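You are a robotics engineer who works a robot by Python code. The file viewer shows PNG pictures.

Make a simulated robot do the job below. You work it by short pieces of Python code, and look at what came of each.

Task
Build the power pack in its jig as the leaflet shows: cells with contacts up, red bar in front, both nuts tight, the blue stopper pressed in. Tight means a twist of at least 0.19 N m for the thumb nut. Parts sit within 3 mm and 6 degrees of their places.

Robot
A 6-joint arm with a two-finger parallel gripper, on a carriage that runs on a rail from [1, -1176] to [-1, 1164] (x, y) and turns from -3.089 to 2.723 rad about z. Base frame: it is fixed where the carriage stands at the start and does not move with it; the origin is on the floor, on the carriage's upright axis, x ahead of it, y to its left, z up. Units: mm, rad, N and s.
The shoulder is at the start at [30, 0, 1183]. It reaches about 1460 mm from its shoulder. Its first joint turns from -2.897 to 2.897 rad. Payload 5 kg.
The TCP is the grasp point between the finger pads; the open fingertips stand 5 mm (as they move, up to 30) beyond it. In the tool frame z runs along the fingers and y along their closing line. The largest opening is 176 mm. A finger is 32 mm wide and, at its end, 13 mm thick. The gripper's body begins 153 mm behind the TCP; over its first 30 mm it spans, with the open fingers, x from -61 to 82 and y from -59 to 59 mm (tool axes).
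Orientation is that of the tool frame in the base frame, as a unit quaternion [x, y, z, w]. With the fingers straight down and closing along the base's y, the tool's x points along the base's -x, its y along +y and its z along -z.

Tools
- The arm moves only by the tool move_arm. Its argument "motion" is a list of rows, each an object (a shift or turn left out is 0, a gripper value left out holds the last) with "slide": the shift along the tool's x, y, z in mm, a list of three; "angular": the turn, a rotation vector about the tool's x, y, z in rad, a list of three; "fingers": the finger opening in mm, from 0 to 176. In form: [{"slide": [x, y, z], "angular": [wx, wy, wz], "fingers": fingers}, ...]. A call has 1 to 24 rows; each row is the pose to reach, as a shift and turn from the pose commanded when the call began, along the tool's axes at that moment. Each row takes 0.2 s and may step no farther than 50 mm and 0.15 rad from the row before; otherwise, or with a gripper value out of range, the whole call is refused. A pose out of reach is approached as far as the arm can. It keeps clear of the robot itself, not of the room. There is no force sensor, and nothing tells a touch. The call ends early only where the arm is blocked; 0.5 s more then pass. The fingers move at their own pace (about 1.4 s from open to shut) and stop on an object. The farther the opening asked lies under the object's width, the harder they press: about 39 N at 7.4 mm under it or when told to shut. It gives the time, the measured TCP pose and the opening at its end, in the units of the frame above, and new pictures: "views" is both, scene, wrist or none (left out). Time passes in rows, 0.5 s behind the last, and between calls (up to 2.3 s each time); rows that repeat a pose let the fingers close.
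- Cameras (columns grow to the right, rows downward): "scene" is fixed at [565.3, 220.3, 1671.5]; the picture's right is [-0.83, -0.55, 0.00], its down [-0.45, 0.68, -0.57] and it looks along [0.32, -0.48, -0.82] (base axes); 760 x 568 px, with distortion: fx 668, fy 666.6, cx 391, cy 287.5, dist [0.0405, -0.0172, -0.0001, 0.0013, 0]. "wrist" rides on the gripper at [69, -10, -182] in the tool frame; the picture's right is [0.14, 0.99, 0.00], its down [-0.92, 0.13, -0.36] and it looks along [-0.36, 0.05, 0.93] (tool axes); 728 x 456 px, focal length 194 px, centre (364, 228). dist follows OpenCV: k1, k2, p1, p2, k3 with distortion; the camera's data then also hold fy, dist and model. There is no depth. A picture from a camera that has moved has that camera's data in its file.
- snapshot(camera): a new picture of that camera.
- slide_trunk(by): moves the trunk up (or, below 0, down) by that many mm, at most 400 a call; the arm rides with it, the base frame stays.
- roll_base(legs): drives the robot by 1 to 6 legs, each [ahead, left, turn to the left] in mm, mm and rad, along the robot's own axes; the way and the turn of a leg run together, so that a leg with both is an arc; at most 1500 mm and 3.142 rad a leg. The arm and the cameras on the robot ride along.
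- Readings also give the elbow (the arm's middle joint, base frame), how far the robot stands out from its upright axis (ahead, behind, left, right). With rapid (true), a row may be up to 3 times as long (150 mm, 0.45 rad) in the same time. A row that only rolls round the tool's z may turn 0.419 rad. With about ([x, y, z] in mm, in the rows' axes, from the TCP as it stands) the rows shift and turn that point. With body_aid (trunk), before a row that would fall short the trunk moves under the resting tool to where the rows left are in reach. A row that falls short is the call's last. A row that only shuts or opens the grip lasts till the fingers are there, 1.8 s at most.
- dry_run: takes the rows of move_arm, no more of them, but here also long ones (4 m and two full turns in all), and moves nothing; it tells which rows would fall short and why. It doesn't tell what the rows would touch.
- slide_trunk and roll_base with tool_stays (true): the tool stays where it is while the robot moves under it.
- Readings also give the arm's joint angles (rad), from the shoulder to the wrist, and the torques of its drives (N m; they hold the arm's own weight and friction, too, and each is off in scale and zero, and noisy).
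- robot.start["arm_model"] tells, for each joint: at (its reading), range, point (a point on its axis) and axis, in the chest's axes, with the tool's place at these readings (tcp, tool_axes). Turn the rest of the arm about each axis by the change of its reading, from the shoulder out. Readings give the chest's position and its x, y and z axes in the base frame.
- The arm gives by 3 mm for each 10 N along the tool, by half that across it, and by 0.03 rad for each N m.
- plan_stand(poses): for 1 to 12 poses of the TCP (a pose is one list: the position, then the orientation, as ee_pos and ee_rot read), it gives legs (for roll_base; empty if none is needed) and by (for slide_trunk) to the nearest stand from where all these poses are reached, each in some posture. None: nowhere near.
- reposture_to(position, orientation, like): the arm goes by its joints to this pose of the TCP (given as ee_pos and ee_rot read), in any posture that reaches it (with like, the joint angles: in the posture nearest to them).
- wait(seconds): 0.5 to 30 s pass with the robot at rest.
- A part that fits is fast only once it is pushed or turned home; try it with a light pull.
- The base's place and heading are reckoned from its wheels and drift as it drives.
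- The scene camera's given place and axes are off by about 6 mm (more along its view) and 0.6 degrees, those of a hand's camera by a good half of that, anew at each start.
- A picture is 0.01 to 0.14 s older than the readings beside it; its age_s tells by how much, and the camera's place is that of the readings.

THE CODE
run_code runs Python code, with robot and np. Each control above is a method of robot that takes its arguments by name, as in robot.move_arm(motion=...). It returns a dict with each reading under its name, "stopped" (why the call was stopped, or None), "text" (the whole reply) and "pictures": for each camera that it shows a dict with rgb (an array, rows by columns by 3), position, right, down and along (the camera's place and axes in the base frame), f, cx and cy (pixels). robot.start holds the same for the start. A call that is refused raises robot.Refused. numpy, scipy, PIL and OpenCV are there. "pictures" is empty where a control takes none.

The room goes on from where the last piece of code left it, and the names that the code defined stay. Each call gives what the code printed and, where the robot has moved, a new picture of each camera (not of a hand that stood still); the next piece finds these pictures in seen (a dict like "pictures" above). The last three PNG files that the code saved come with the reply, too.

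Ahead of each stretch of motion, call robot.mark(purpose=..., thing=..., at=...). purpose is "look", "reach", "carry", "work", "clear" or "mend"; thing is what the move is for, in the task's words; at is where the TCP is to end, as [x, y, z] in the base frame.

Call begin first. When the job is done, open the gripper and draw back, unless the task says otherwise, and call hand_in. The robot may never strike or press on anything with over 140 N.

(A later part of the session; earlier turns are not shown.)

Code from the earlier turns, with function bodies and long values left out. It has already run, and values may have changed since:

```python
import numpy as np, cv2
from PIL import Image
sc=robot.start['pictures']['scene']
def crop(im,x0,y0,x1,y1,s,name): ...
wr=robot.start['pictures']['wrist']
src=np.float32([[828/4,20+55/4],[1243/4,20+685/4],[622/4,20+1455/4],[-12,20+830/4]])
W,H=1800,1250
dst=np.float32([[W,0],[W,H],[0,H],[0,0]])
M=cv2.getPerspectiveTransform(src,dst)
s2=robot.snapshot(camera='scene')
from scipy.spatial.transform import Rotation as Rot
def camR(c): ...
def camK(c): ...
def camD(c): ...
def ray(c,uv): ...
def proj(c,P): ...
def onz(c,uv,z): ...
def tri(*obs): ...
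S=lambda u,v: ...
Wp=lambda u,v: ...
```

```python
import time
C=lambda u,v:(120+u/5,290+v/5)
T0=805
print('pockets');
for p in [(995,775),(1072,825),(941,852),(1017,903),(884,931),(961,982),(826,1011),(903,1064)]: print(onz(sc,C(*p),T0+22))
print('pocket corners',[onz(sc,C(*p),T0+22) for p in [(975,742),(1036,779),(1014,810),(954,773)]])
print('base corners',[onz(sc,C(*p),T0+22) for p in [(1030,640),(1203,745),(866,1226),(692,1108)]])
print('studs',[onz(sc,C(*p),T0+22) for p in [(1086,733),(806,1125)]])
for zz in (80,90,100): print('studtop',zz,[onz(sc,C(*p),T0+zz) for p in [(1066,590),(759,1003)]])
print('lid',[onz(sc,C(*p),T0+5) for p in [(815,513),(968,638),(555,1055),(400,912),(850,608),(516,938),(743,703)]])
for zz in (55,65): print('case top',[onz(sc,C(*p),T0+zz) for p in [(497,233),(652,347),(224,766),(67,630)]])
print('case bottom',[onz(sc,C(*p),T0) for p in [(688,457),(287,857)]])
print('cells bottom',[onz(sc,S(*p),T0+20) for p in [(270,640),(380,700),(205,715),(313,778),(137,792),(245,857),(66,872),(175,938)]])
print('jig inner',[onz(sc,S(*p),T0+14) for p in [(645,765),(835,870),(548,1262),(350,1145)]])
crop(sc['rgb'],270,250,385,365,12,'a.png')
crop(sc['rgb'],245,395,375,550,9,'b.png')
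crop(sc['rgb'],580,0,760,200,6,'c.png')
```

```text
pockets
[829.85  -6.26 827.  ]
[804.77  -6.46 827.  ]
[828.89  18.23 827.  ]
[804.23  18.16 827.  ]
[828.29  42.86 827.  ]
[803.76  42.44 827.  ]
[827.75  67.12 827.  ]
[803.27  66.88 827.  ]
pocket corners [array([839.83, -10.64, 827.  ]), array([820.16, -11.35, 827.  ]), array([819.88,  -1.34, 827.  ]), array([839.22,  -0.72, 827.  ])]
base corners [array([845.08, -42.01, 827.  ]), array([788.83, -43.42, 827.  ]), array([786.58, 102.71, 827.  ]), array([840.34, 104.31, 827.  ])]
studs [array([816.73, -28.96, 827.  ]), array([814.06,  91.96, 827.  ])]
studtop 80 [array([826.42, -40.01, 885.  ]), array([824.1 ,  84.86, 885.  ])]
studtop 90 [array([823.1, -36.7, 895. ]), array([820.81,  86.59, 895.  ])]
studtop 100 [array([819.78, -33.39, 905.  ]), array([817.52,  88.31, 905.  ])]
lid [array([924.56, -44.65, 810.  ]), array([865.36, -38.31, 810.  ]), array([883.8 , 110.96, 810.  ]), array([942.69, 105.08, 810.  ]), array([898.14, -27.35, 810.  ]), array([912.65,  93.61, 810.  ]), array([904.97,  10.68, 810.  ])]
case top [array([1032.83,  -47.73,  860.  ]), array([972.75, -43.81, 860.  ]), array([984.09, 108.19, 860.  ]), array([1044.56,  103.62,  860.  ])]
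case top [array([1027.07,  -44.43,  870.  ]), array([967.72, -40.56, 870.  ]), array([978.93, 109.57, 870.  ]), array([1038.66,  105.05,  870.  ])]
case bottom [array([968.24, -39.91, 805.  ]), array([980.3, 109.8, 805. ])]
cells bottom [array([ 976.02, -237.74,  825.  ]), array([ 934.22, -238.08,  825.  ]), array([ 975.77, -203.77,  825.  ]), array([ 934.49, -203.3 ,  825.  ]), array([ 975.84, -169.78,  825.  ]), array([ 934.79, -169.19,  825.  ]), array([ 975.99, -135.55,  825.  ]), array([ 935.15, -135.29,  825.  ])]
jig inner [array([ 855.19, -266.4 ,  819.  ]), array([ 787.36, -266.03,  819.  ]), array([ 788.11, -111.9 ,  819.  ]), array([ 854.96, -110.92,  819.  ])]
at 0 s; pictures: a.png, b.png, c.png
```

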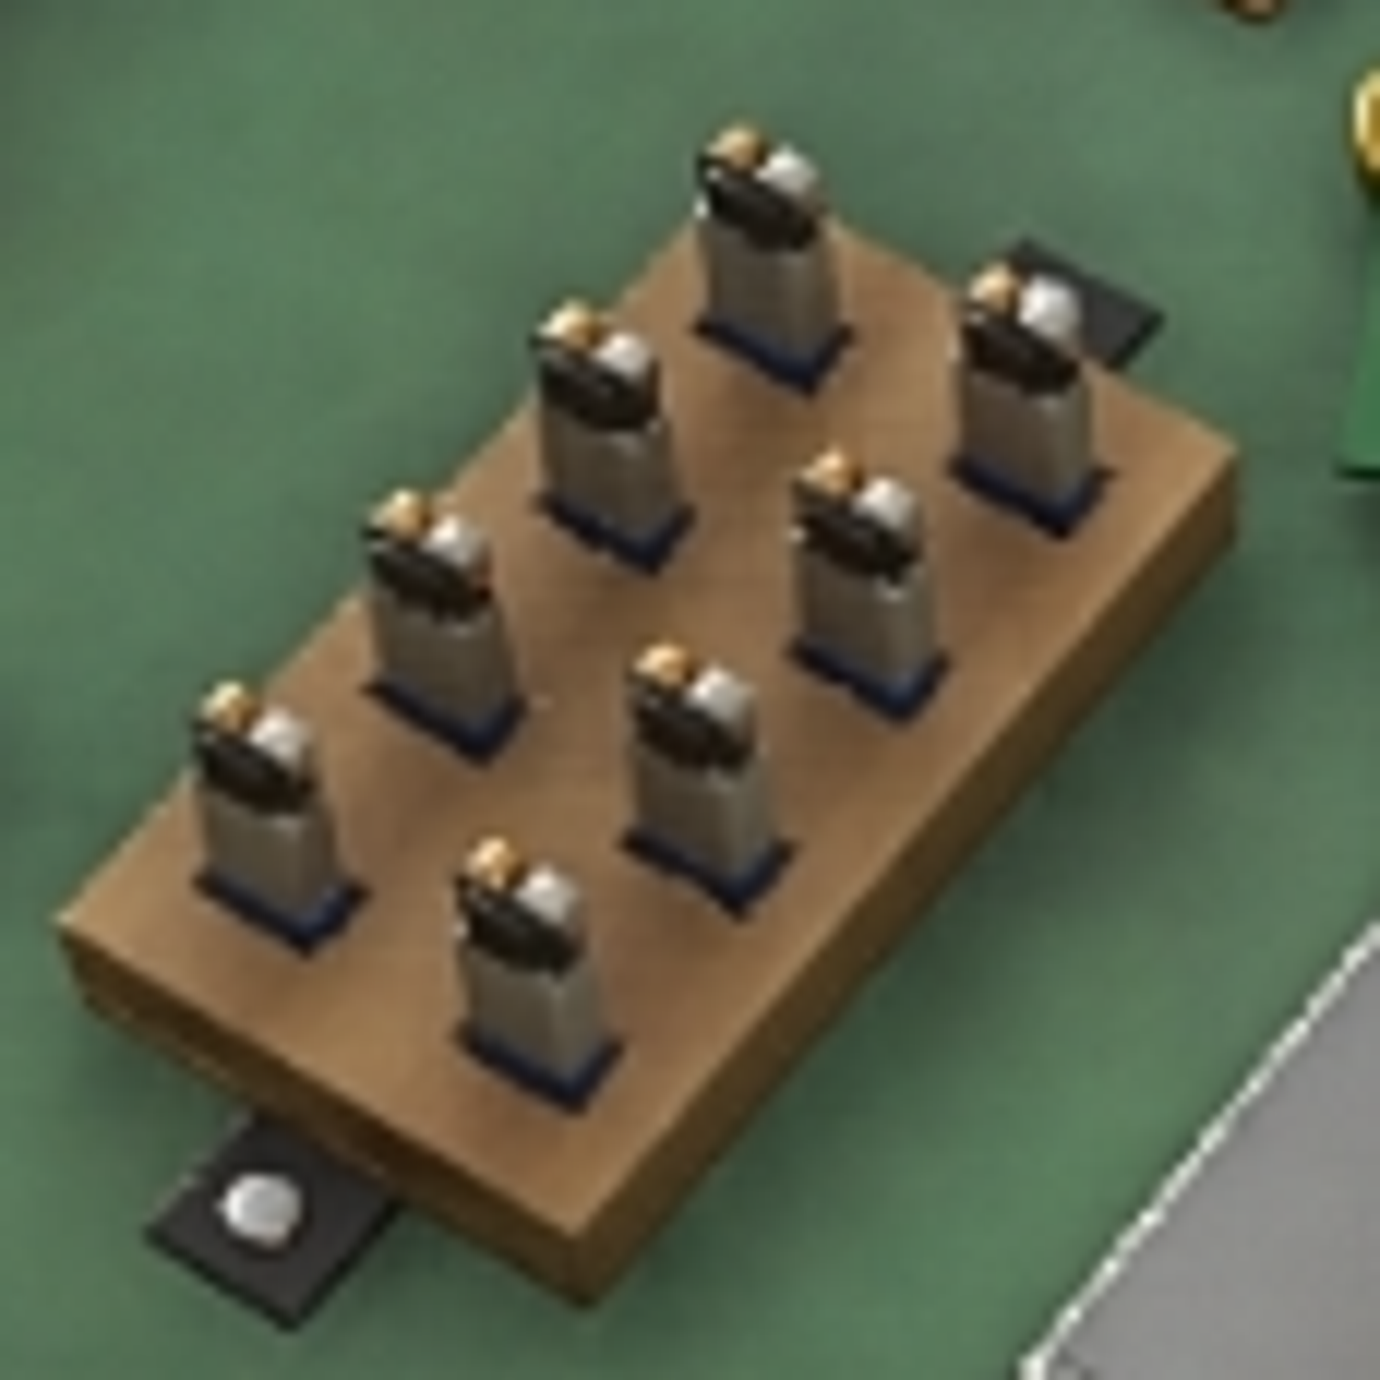

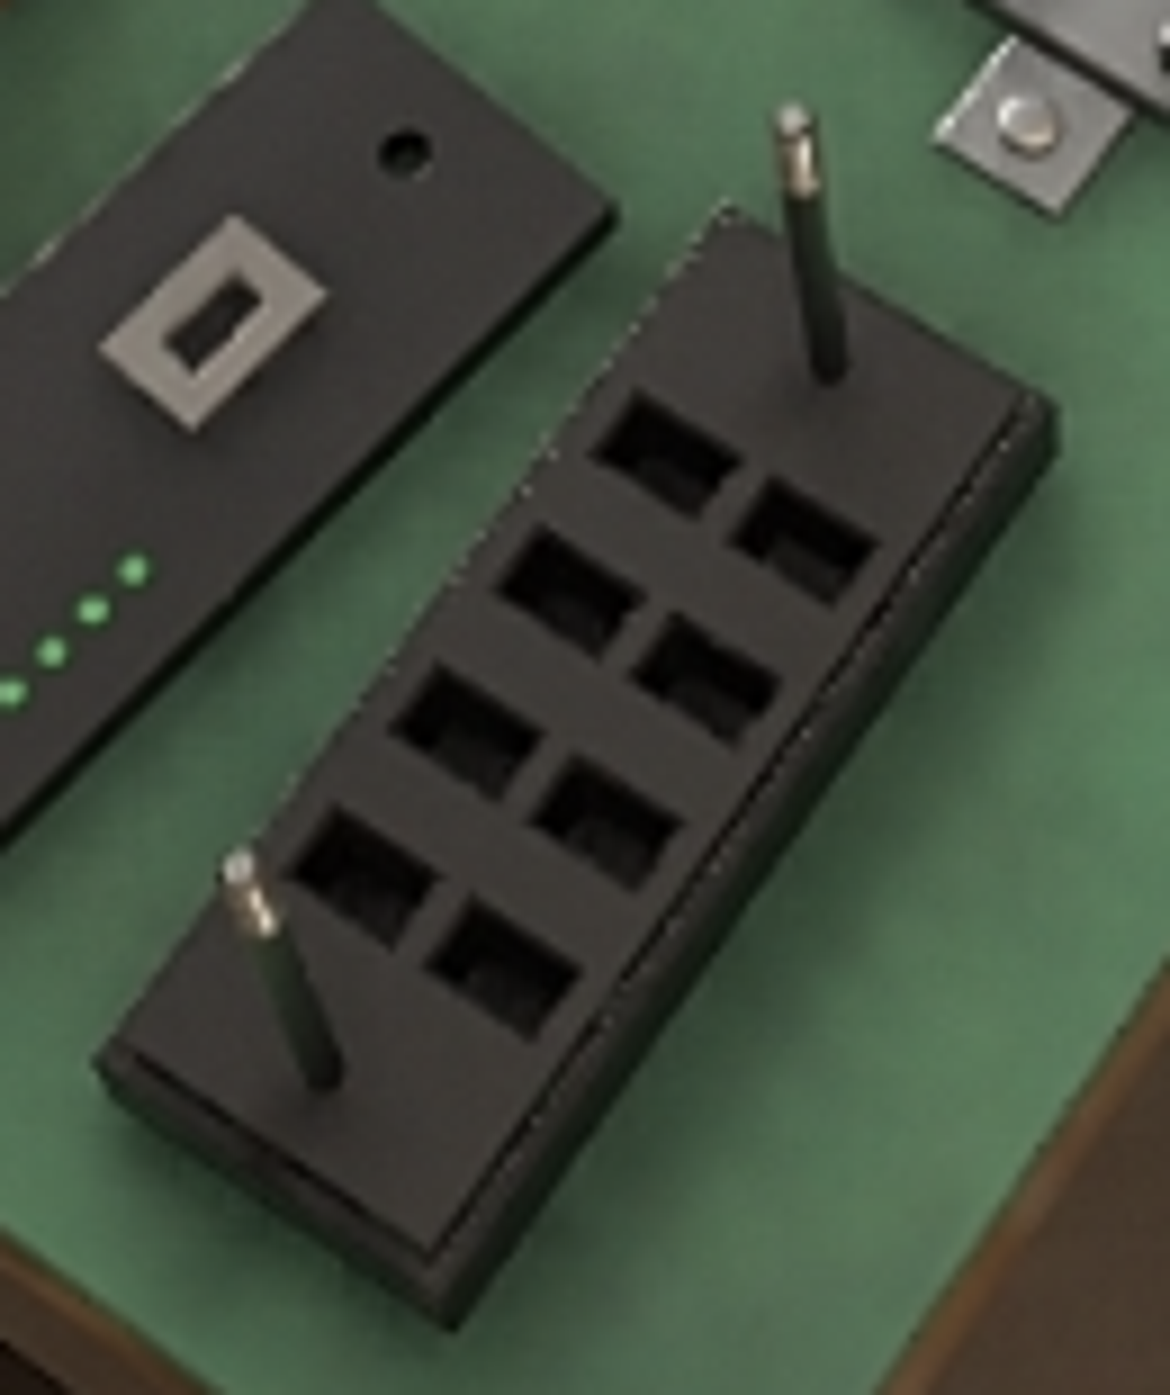

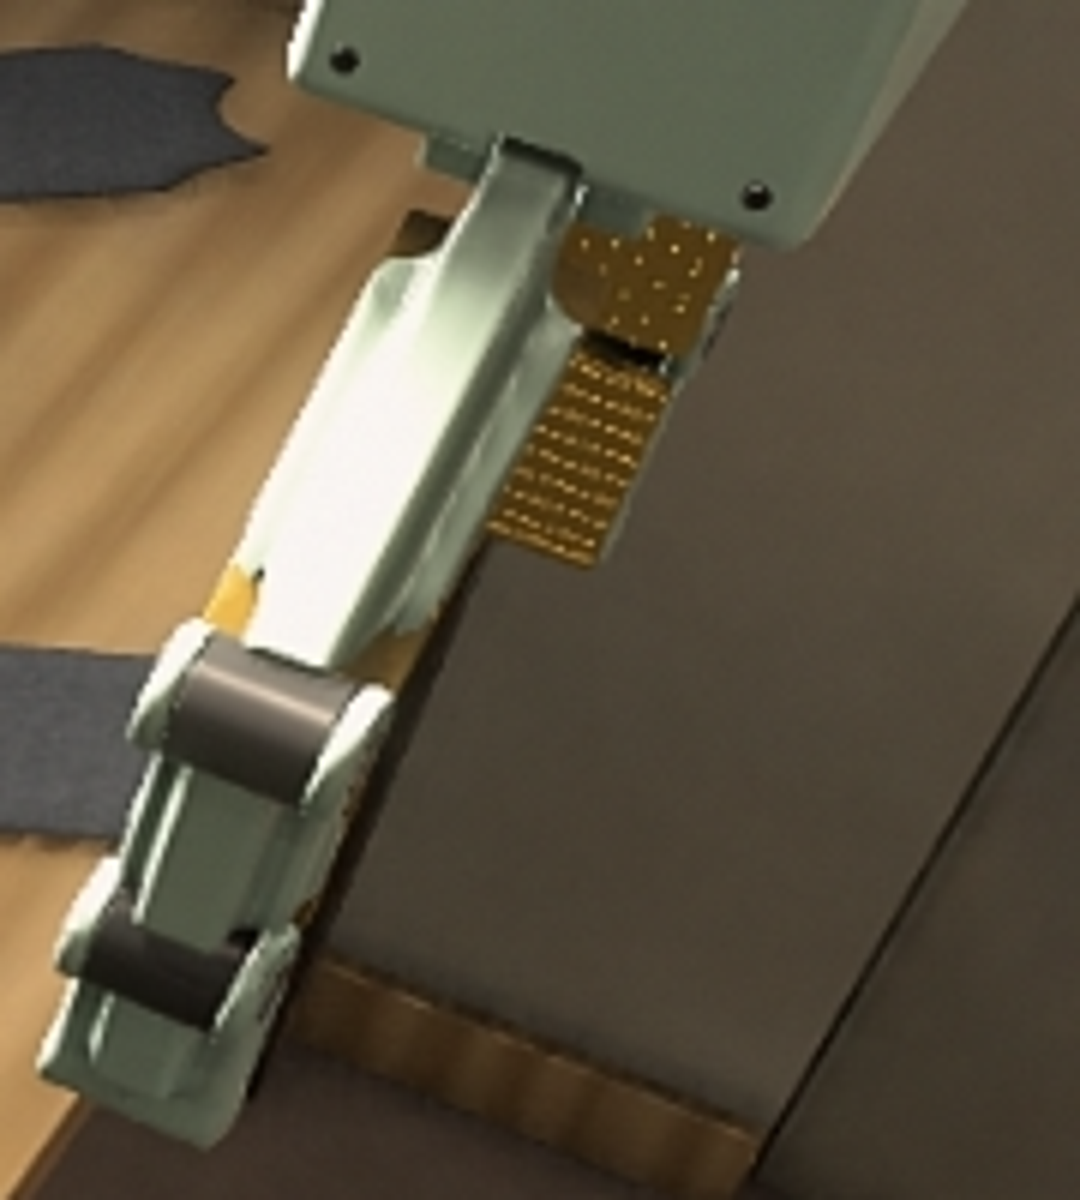

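```python
import pickle
from scipy.spatial.transform import Slerp
print(robot.start['ee_pos'],robot.start['ee_rot'])
R0=np.diag([-1.,1,-1])
def Rz(a): return Rot.from_rotvec([0,0,a]).as_matrix()
def Rdown(deg): return Rz(np.radians(deg))@R0
ST={'p':np.array([656.0,-419.0,1163.0]),'R':R0.copy(),'f':176.}
LOG=[]
def rec(r,name=None):
    e=dict(name=name,p=np.array(r['ee_pos'],float),R=Rot.from_quat(r['ee_rot']).as_matrix(),w=r['width'],cp=ST['p'].copy(),cR=ST['R'].copy(),cf=ST['f'],
           q=np.array(r['joint angles']),tq=np.array(r['joint torques']),pics=dict(r.get('pictures') or {}),t=r['clock'],stopped=r['stopped'],chest=r.get('chest position'))
    LOG.append(e); return e
rec(robot.start,'start')
def show(e):
    dr=Rot.from_matrix(e['R']@e['cR'].T).as_rotvec()
    print('#%d'%(len(LOG)-1),e['name'],'t',e['t'],'meas',e['p'],'cmd',e['cp'],'d',e['p']-e['cp'],'drot(mrad)',(dr*1000).round(1),'w',e['w'],'stop',e['stopped']); print('    q',e['q'],'tq',e['tq'])
def torows(poses):
    rows=[]
    for p,R,f in poses:
        rows.append(dict(slide=[float(v) for v in ST['R'].T@(np.array(p)-ST['p'])],angular=[float(v) for v in Rot.from_matrix(ST['R'].T@R).as_rotvec()],fingers=float(f)))
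    return rows
def send(poses,name=None,views='both',quiet=False):
    e=None
    while poses:
        n=24 if len(poses)>=30 or len(poses)<=24 else len(poses)//2
        part,poses=poses[:n],poses[n:]
        r=robot.move_arm(motion=torows(part),views=views if not poses else 'none')
        ST['p'],ST['R'],ST['f']=np.array(part[-1][0],float),part[-1][1],part[-1][2]
        e=rec(r,name)
        if not quiet or r['stopped']: show(e)
        if r['stopped']:
            print(r['text']); raise RuntimeError('stopped')
    return e
def plan(wps,vmax=46,wmax=0.14,blend=25,acc=22,vend=None):
    """wps: list of dict(p,R,f,v): a rounded polyline, sampled with eased speed"""
    P=[ST['p']];Rs=[ST['R']];F=[ST['f']];V=[]
    for w in wps:
        P.append(np.array(w.get('p',P[-1]),float));Rs.append(w.get('R',Rs[-1]));F.append(w.get('f',F[-1]));V.append(w.get('v',vmax))
    n=len(wps); N=200
    u=np.linspace(0,n,n*N+1)
    pos=np.array([np.interp(u,range(n+1),[p[k] for p in P]) for k in range(3)]).T
    for i in range(1,n):
        la=np.linalg.norm(P[i]-P[i-1]);lb=np.linalg.norm(P[i+1]-P[i]);b=min(wps[i-1].get('b',blend),la*.48,lb*.48)
        if b<0.5: continue
        ua,ub=b/la,b/lb;A=P[i]+(P[i-1]-P[i])*ua;B=P[i]+(P[i+1]-P[i])*ub
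        for j in np.where((u>i-ua)&(u<i+ub))[0]:
            t=0.5*(u[j]-(i-ua))/ua if u[j]<i else 0.5+0.5*(u[j]-i)/ub
            pos[j]=(1-t)**2*A+2*t*(1-t)*P[i]+t*t*B
    sl=Slerp(range(n+1),Rot.from_matrix(np.array(Rs)));rr=sl(u)
    ds=np.linalg.norm(np.diff(pos,axis=0),axis=1);da=(rr[:-1].inv()*rr[1:]).magnitude()
    seg=np.minimum((u[:-1]+1e-9).astype(int),n-1)
    dl=np.maximum(np.maximum(ds,da*46/wmax),1e-6)
    vl=np.minimum(np.array(V)[seg]*dl/np.maximum(ds,1e-9),46.)
    v=np.r_[vl,vl[-1]]; v[1:-1]=np.minimum(vl[:-1],vl[1:]); v[0]=min(v[0],8);v[-1]=min(v[-1],vend or 5)
    for j in range(len(dl)): v[j+1]=min(v[j+1],np.sqrt(v[j]**2+2*acc*dl[j]))
    for j in range(len(dl)-1,-1,-1): v[j]=min(v[j],np.sqrt(v[j+1]**2+2*acc*dl[j]))
    t=np.r_[0,np.cumsum(dl/((v[:-1]+v[1:])/2))]
    m=max(1,int(np.ceil(t[-1]-1e-6)));uu=np.interp(np.linspace(0,t[-1],m+1)[1:],t,u);uu[-1]=n
    out=[]
    for x in uu:
        i=min(int(np.ceil(x-1e-9)),n)
        out.append((np.array([np.interp(x,u,pos[:,k]) for k in range(3)]),sl(x).as_matrix(),F[max(i,1)]))
    return out
def go(wps,name=None,views='both',hold=0,**k):
    if isinstance(wps,dict): wps=[wps]
    ps=plan(wps,**k); ps+= [ps[-1]]*hold
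    return send(ps,name,views)
def grip(f,name=None,views='both'):
    return send([(ST['p'],ST['R'],f)],name,views)
ps=plan([dict(p=[800,-250,1010],R=Rdown(90),f=120)])
print(len(ps)); print(robot.dry_run(motion=torows(ps))['text'])
robot.mark(purpose='reach',thing='black base with studs',at=[815,31,840])
e=go(dict(p=[800,-250,1010],R=Rdown(90),f=120),'way1')
print({a:b for a,b in e['pics']['wrist'].items() if a!='rgb'})
crop(e['pics']['wrist']['rgb'],150,20,580,360,3.5,'a.png')
```

```text
[656.5, -419.3, 1163.1] [0.0, 1.0, 0.0, 0.001]
13
every row is in reach
#1 way1 t 3.1 meas [ 799.7 -250.2 1011. ] cmd [ 800. -250. 1010.] d [-0.3 -0.2  1. ] drot(mrad) [1.4 1.4 1.4] w 120.0 stop None
    q [ 0.31  0.7   0.    1.68 -0.    0.76 -1.89] tq [  3.96 -92.92   1.27 -16.02   0.35  -0.17  -0.24]
{'position': array([ 809.7, -319.9, 1193. ]), 'right': array([-0.99, -0.14,  0.  ]), 'down': array([-0.13,  0.92,  0.36]), 'along': array([-0.05,  0.36, -0.93]), 'f': 194.5, 'cx': 364.0, 'cy': 228.0, 'age_s': 0.033}
at 3 s; pictures: scene, wrist, a.png
```

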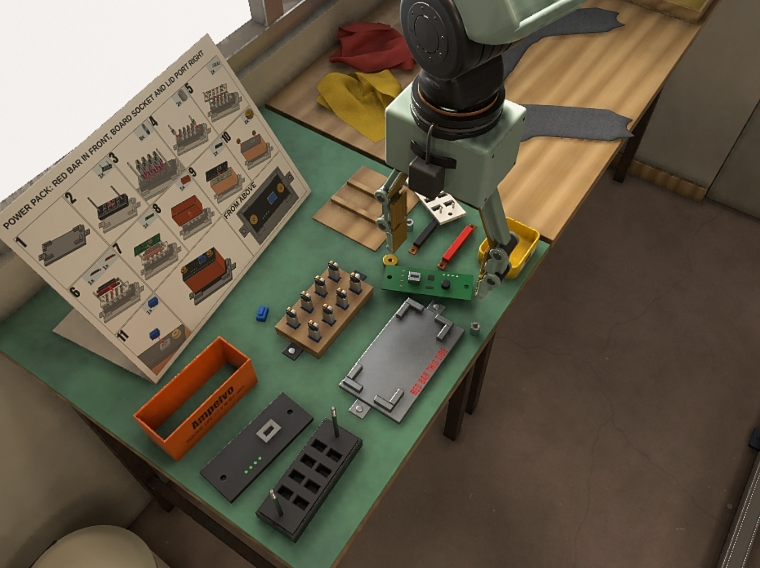

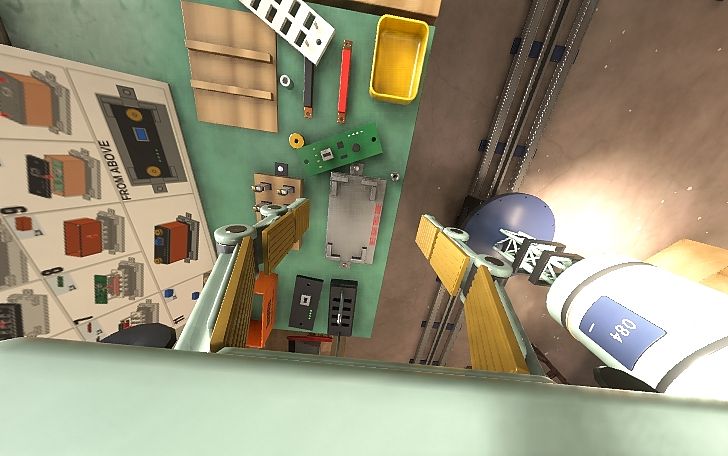

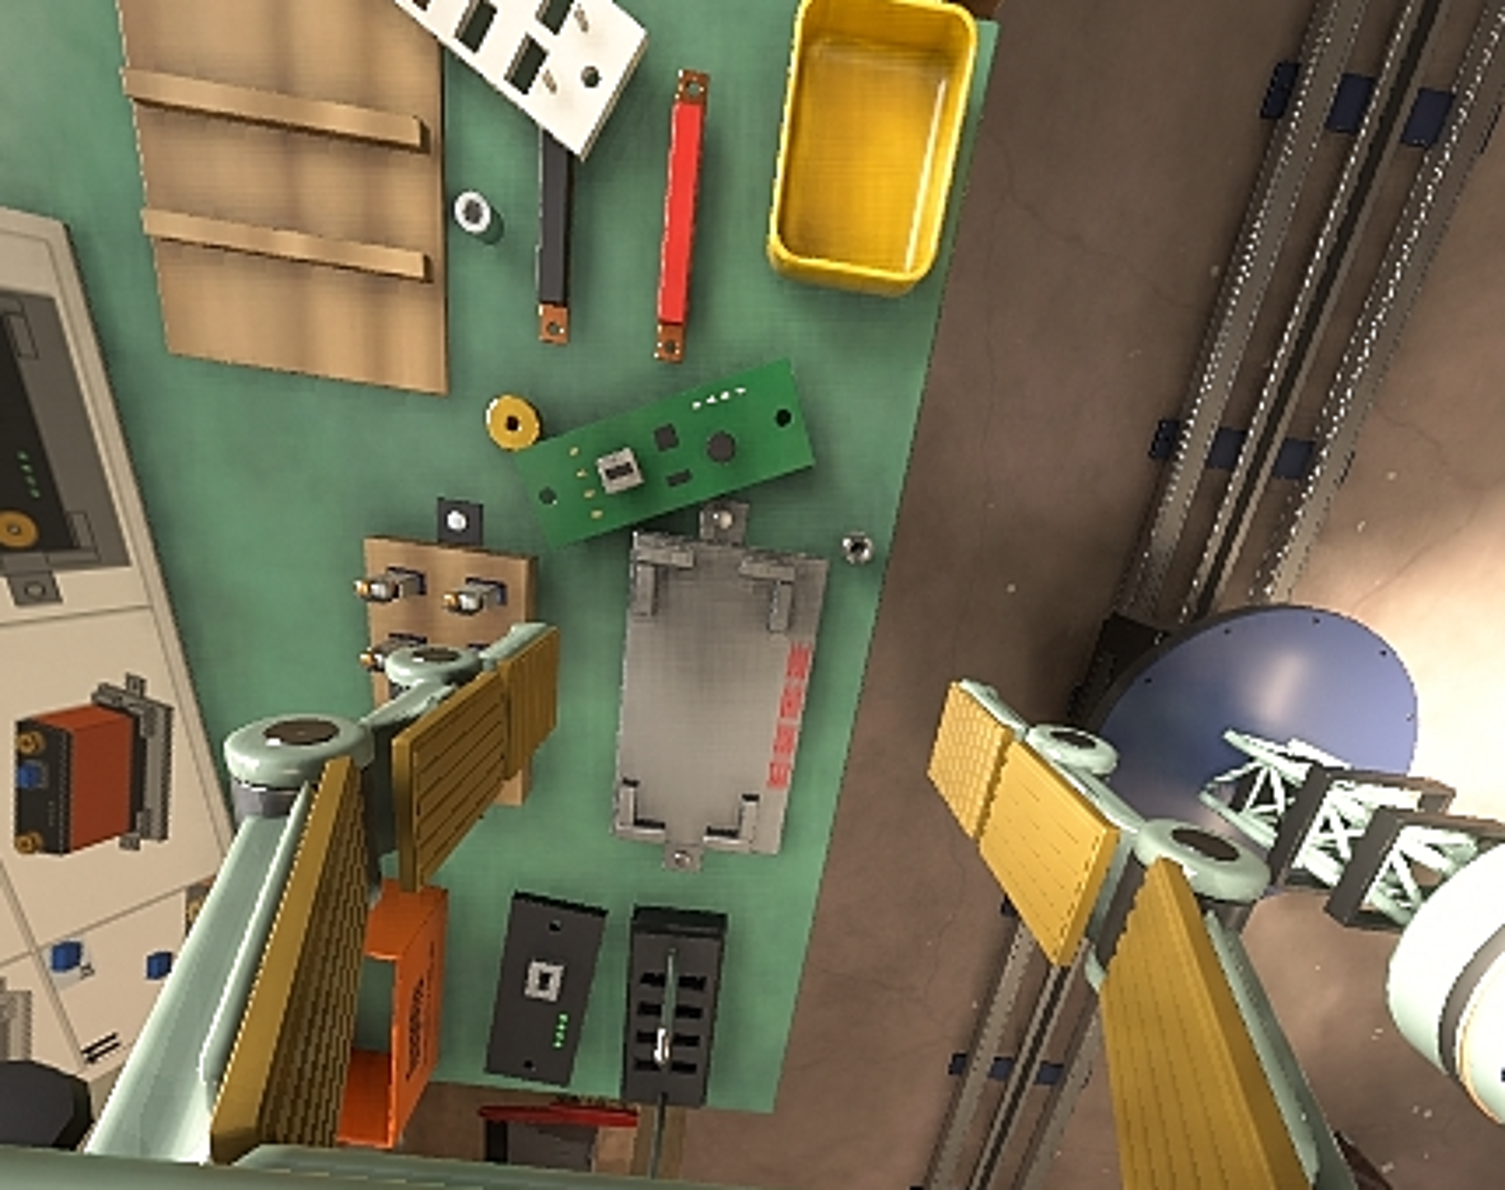

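```python
e=go(dict(p=[811,-105,935],R=Rdown(90.6),f=100),'way2')
e=go(dict(p=[815,30,895],R=Rdown(91.2),f=80),'way3')
crop(LOG[2]['pics']['wrist']['rgb'],150,0,520,360,4,'a.png')
crop(LOG[3]['pics']['wrist']['rgb'],150,0,520,360,4,'b.png')
crop(LOG[3]['pics']['scene']['rgb'],180,250,440,560,4.5,'c.png')
```

```text
#2 way2 t 4.8 meas [ 809.2 -105.7  934. ] cmd [ 811. -105.  935.] d [-1.8 -0.7 -1. ] drot(mrad) [-7.1 -1.5 -2. ] w 100.1 stop None
    q [ 0.13  0.76  0.    1.77 -0.01  0.61 -1.71] tq [  3.72 -92.73   1.04 -14.     0.19  -0.08  -0.09]
#3 way3 t 6.2 meas [815.6  31.6 892.8] cmd [815.  30. 895.] d [ 0.6  1.6 -2.2] drot(mrad) [-11.3  -2.9  -4. ] w 80.2 stop None
    q [-0.04  0.8   0.    1.78 -0.02  0.56 -1.53] tq [  3.24 -94.71   0.09 -14.58   0.33  -0.14  -0.12]
at 6 s; pictures: scene, wrist, a.png, b.png, c.png
```

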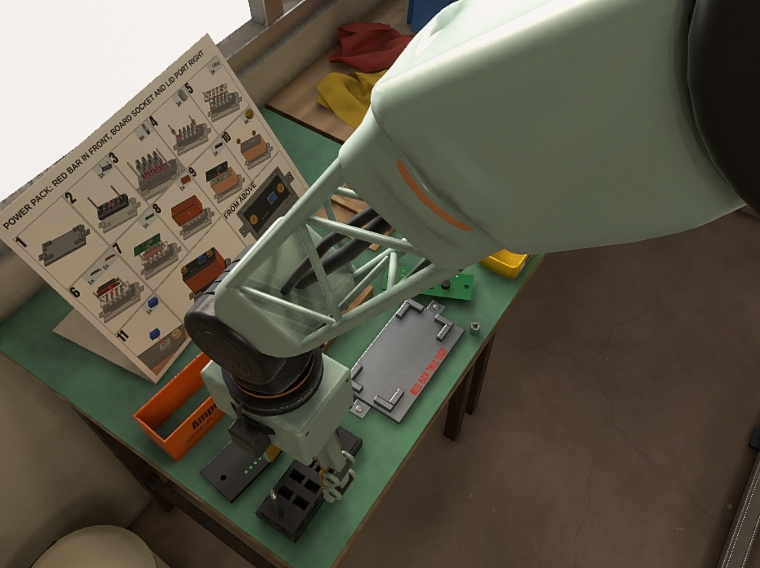

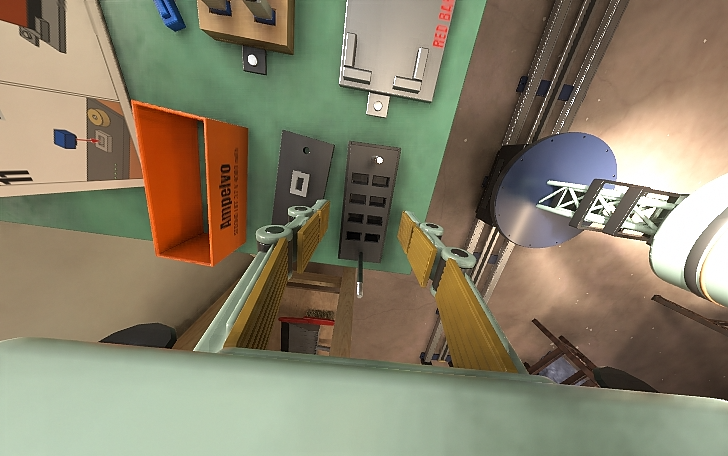

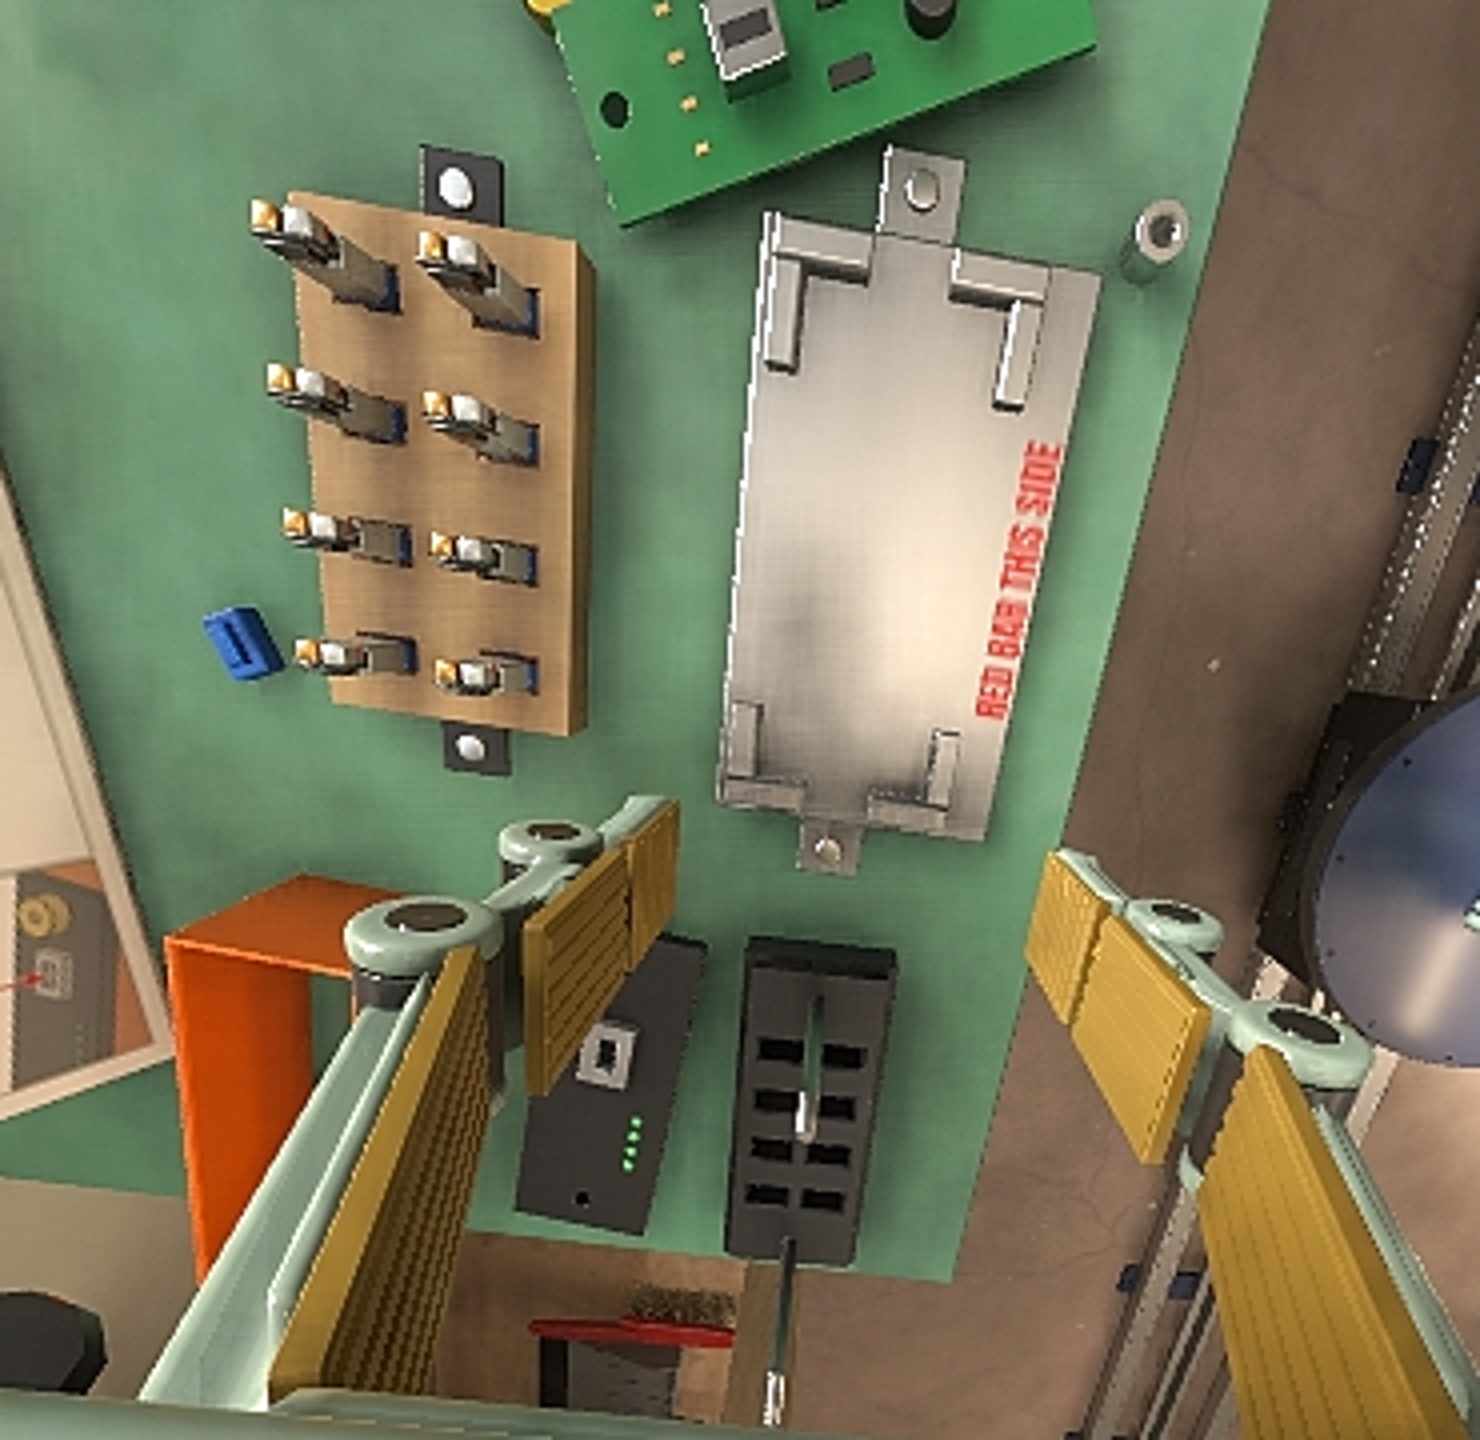

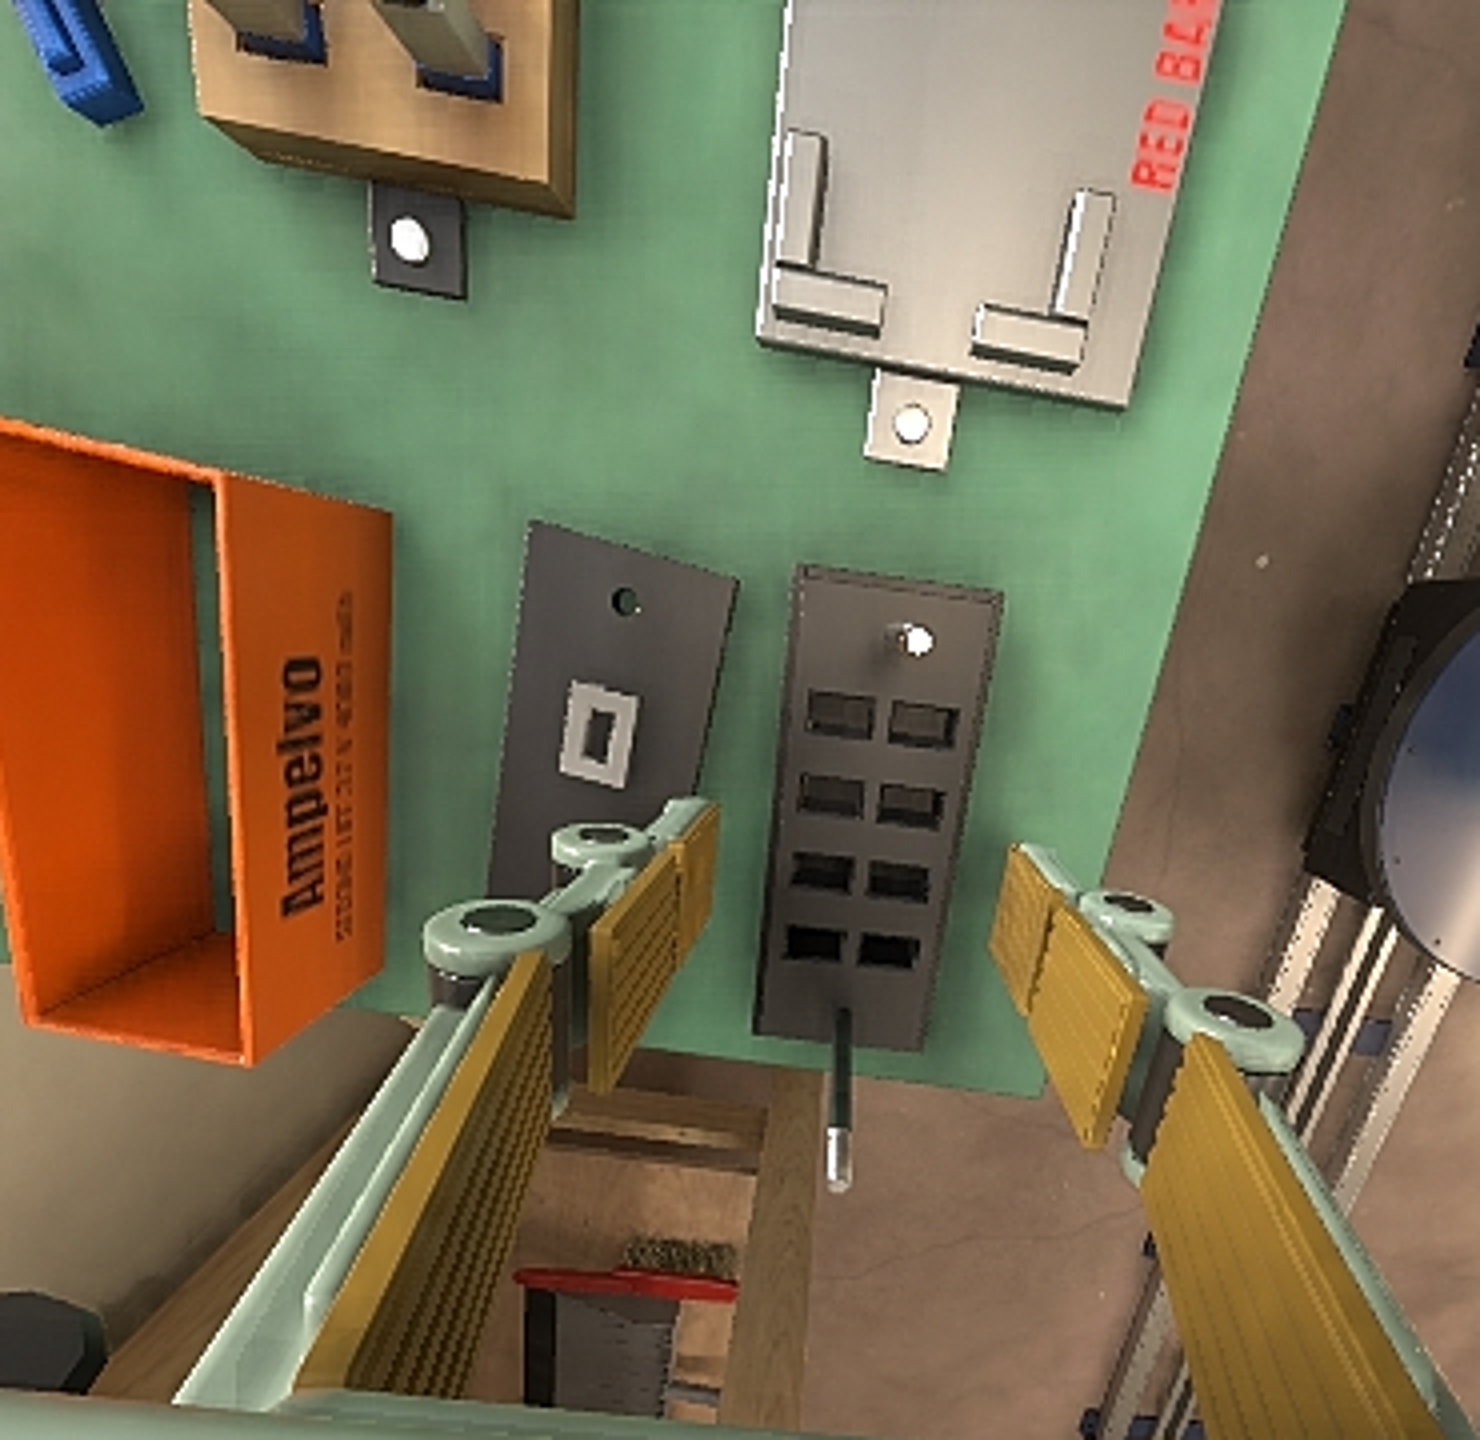

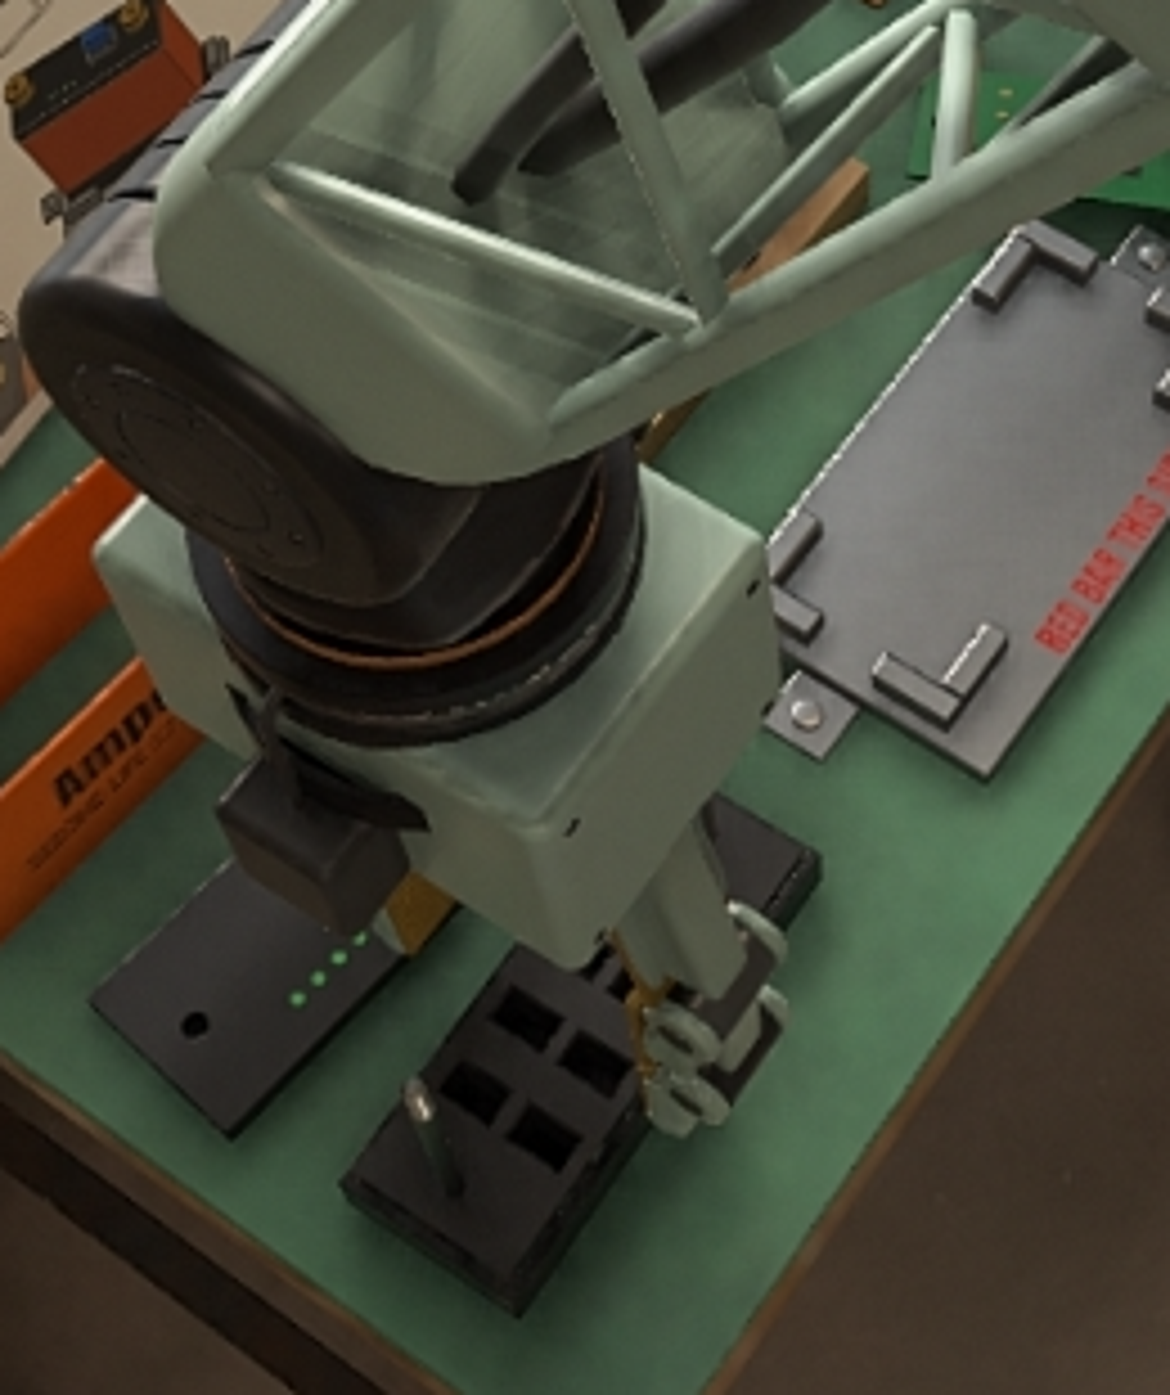

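```python
np.set_printoptions(precision=3,suppress=True,linewidth=160)
for e in LOG:
    c=e['pics']['wrist']
    print(e['R'].T@(c['position']-e['p']), Rot.from_matrix(e['R'].T@camR(c)).as_rotvec()*1000, c['age_s'])
s=robot.snapshot(camera='wrist'); c=s['pictures']['wrist']; print(s['text'],c['position'],LOG[3]['pics']['wrist']['position'],Rot.from_matrix(camR(c)@camR(LOG[3]['pics']['wrist']).T).as_rotvec()*1000)
print(np.abs(c['rgb'].astype(int)-LOG[3]['pics']['wrist']['rgb']).mean())
g0=cv2.cvtColor(LOG[3]['pics']['wrist']['rgb'],cv2.COLOR_RGB2GRAY).astype(np.float32);g1=cv2.cvtColor(c['rgb'],cv2.COLOR_RGB2GRAY).astype(np.float32)
print(cv2.phaseCorrelate(g0[20:200,150:450],g1[20:200,150:450]))
crop(c['rgb'],320,125,430,305,9,'a.png')
crop(c['rgb'],325,0,465,125,10,'b.png')
crop(LOG[2]['pics']['wrist']['rgb'],315,25,455,225,8,'c.png')
```

```text
[  68.133  -10.2   -183.437] [-302.416 -263.152 1414.394] 0.04
[  69.457   -9.644 -182.112] [-302.058 -262.569 1414.377] 0.033
[  69.287  -11.176 -182.299] [-306.994 -266.783 1412.744] 0.056
[  71.153   -9.433 -184.08 ] [-309.041 -266.077 1414.186] 0.053
taken [ 825.7  -37.3 1077.7] [ 825.7  -37.3 1077.7] [0. 0. 0.]
20.778206533963115
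((-0.04489383249918433, 0.0024857366126980196), 0.9859110763161271)
at 6 s; pictures: a.png, b.png, c.png
```

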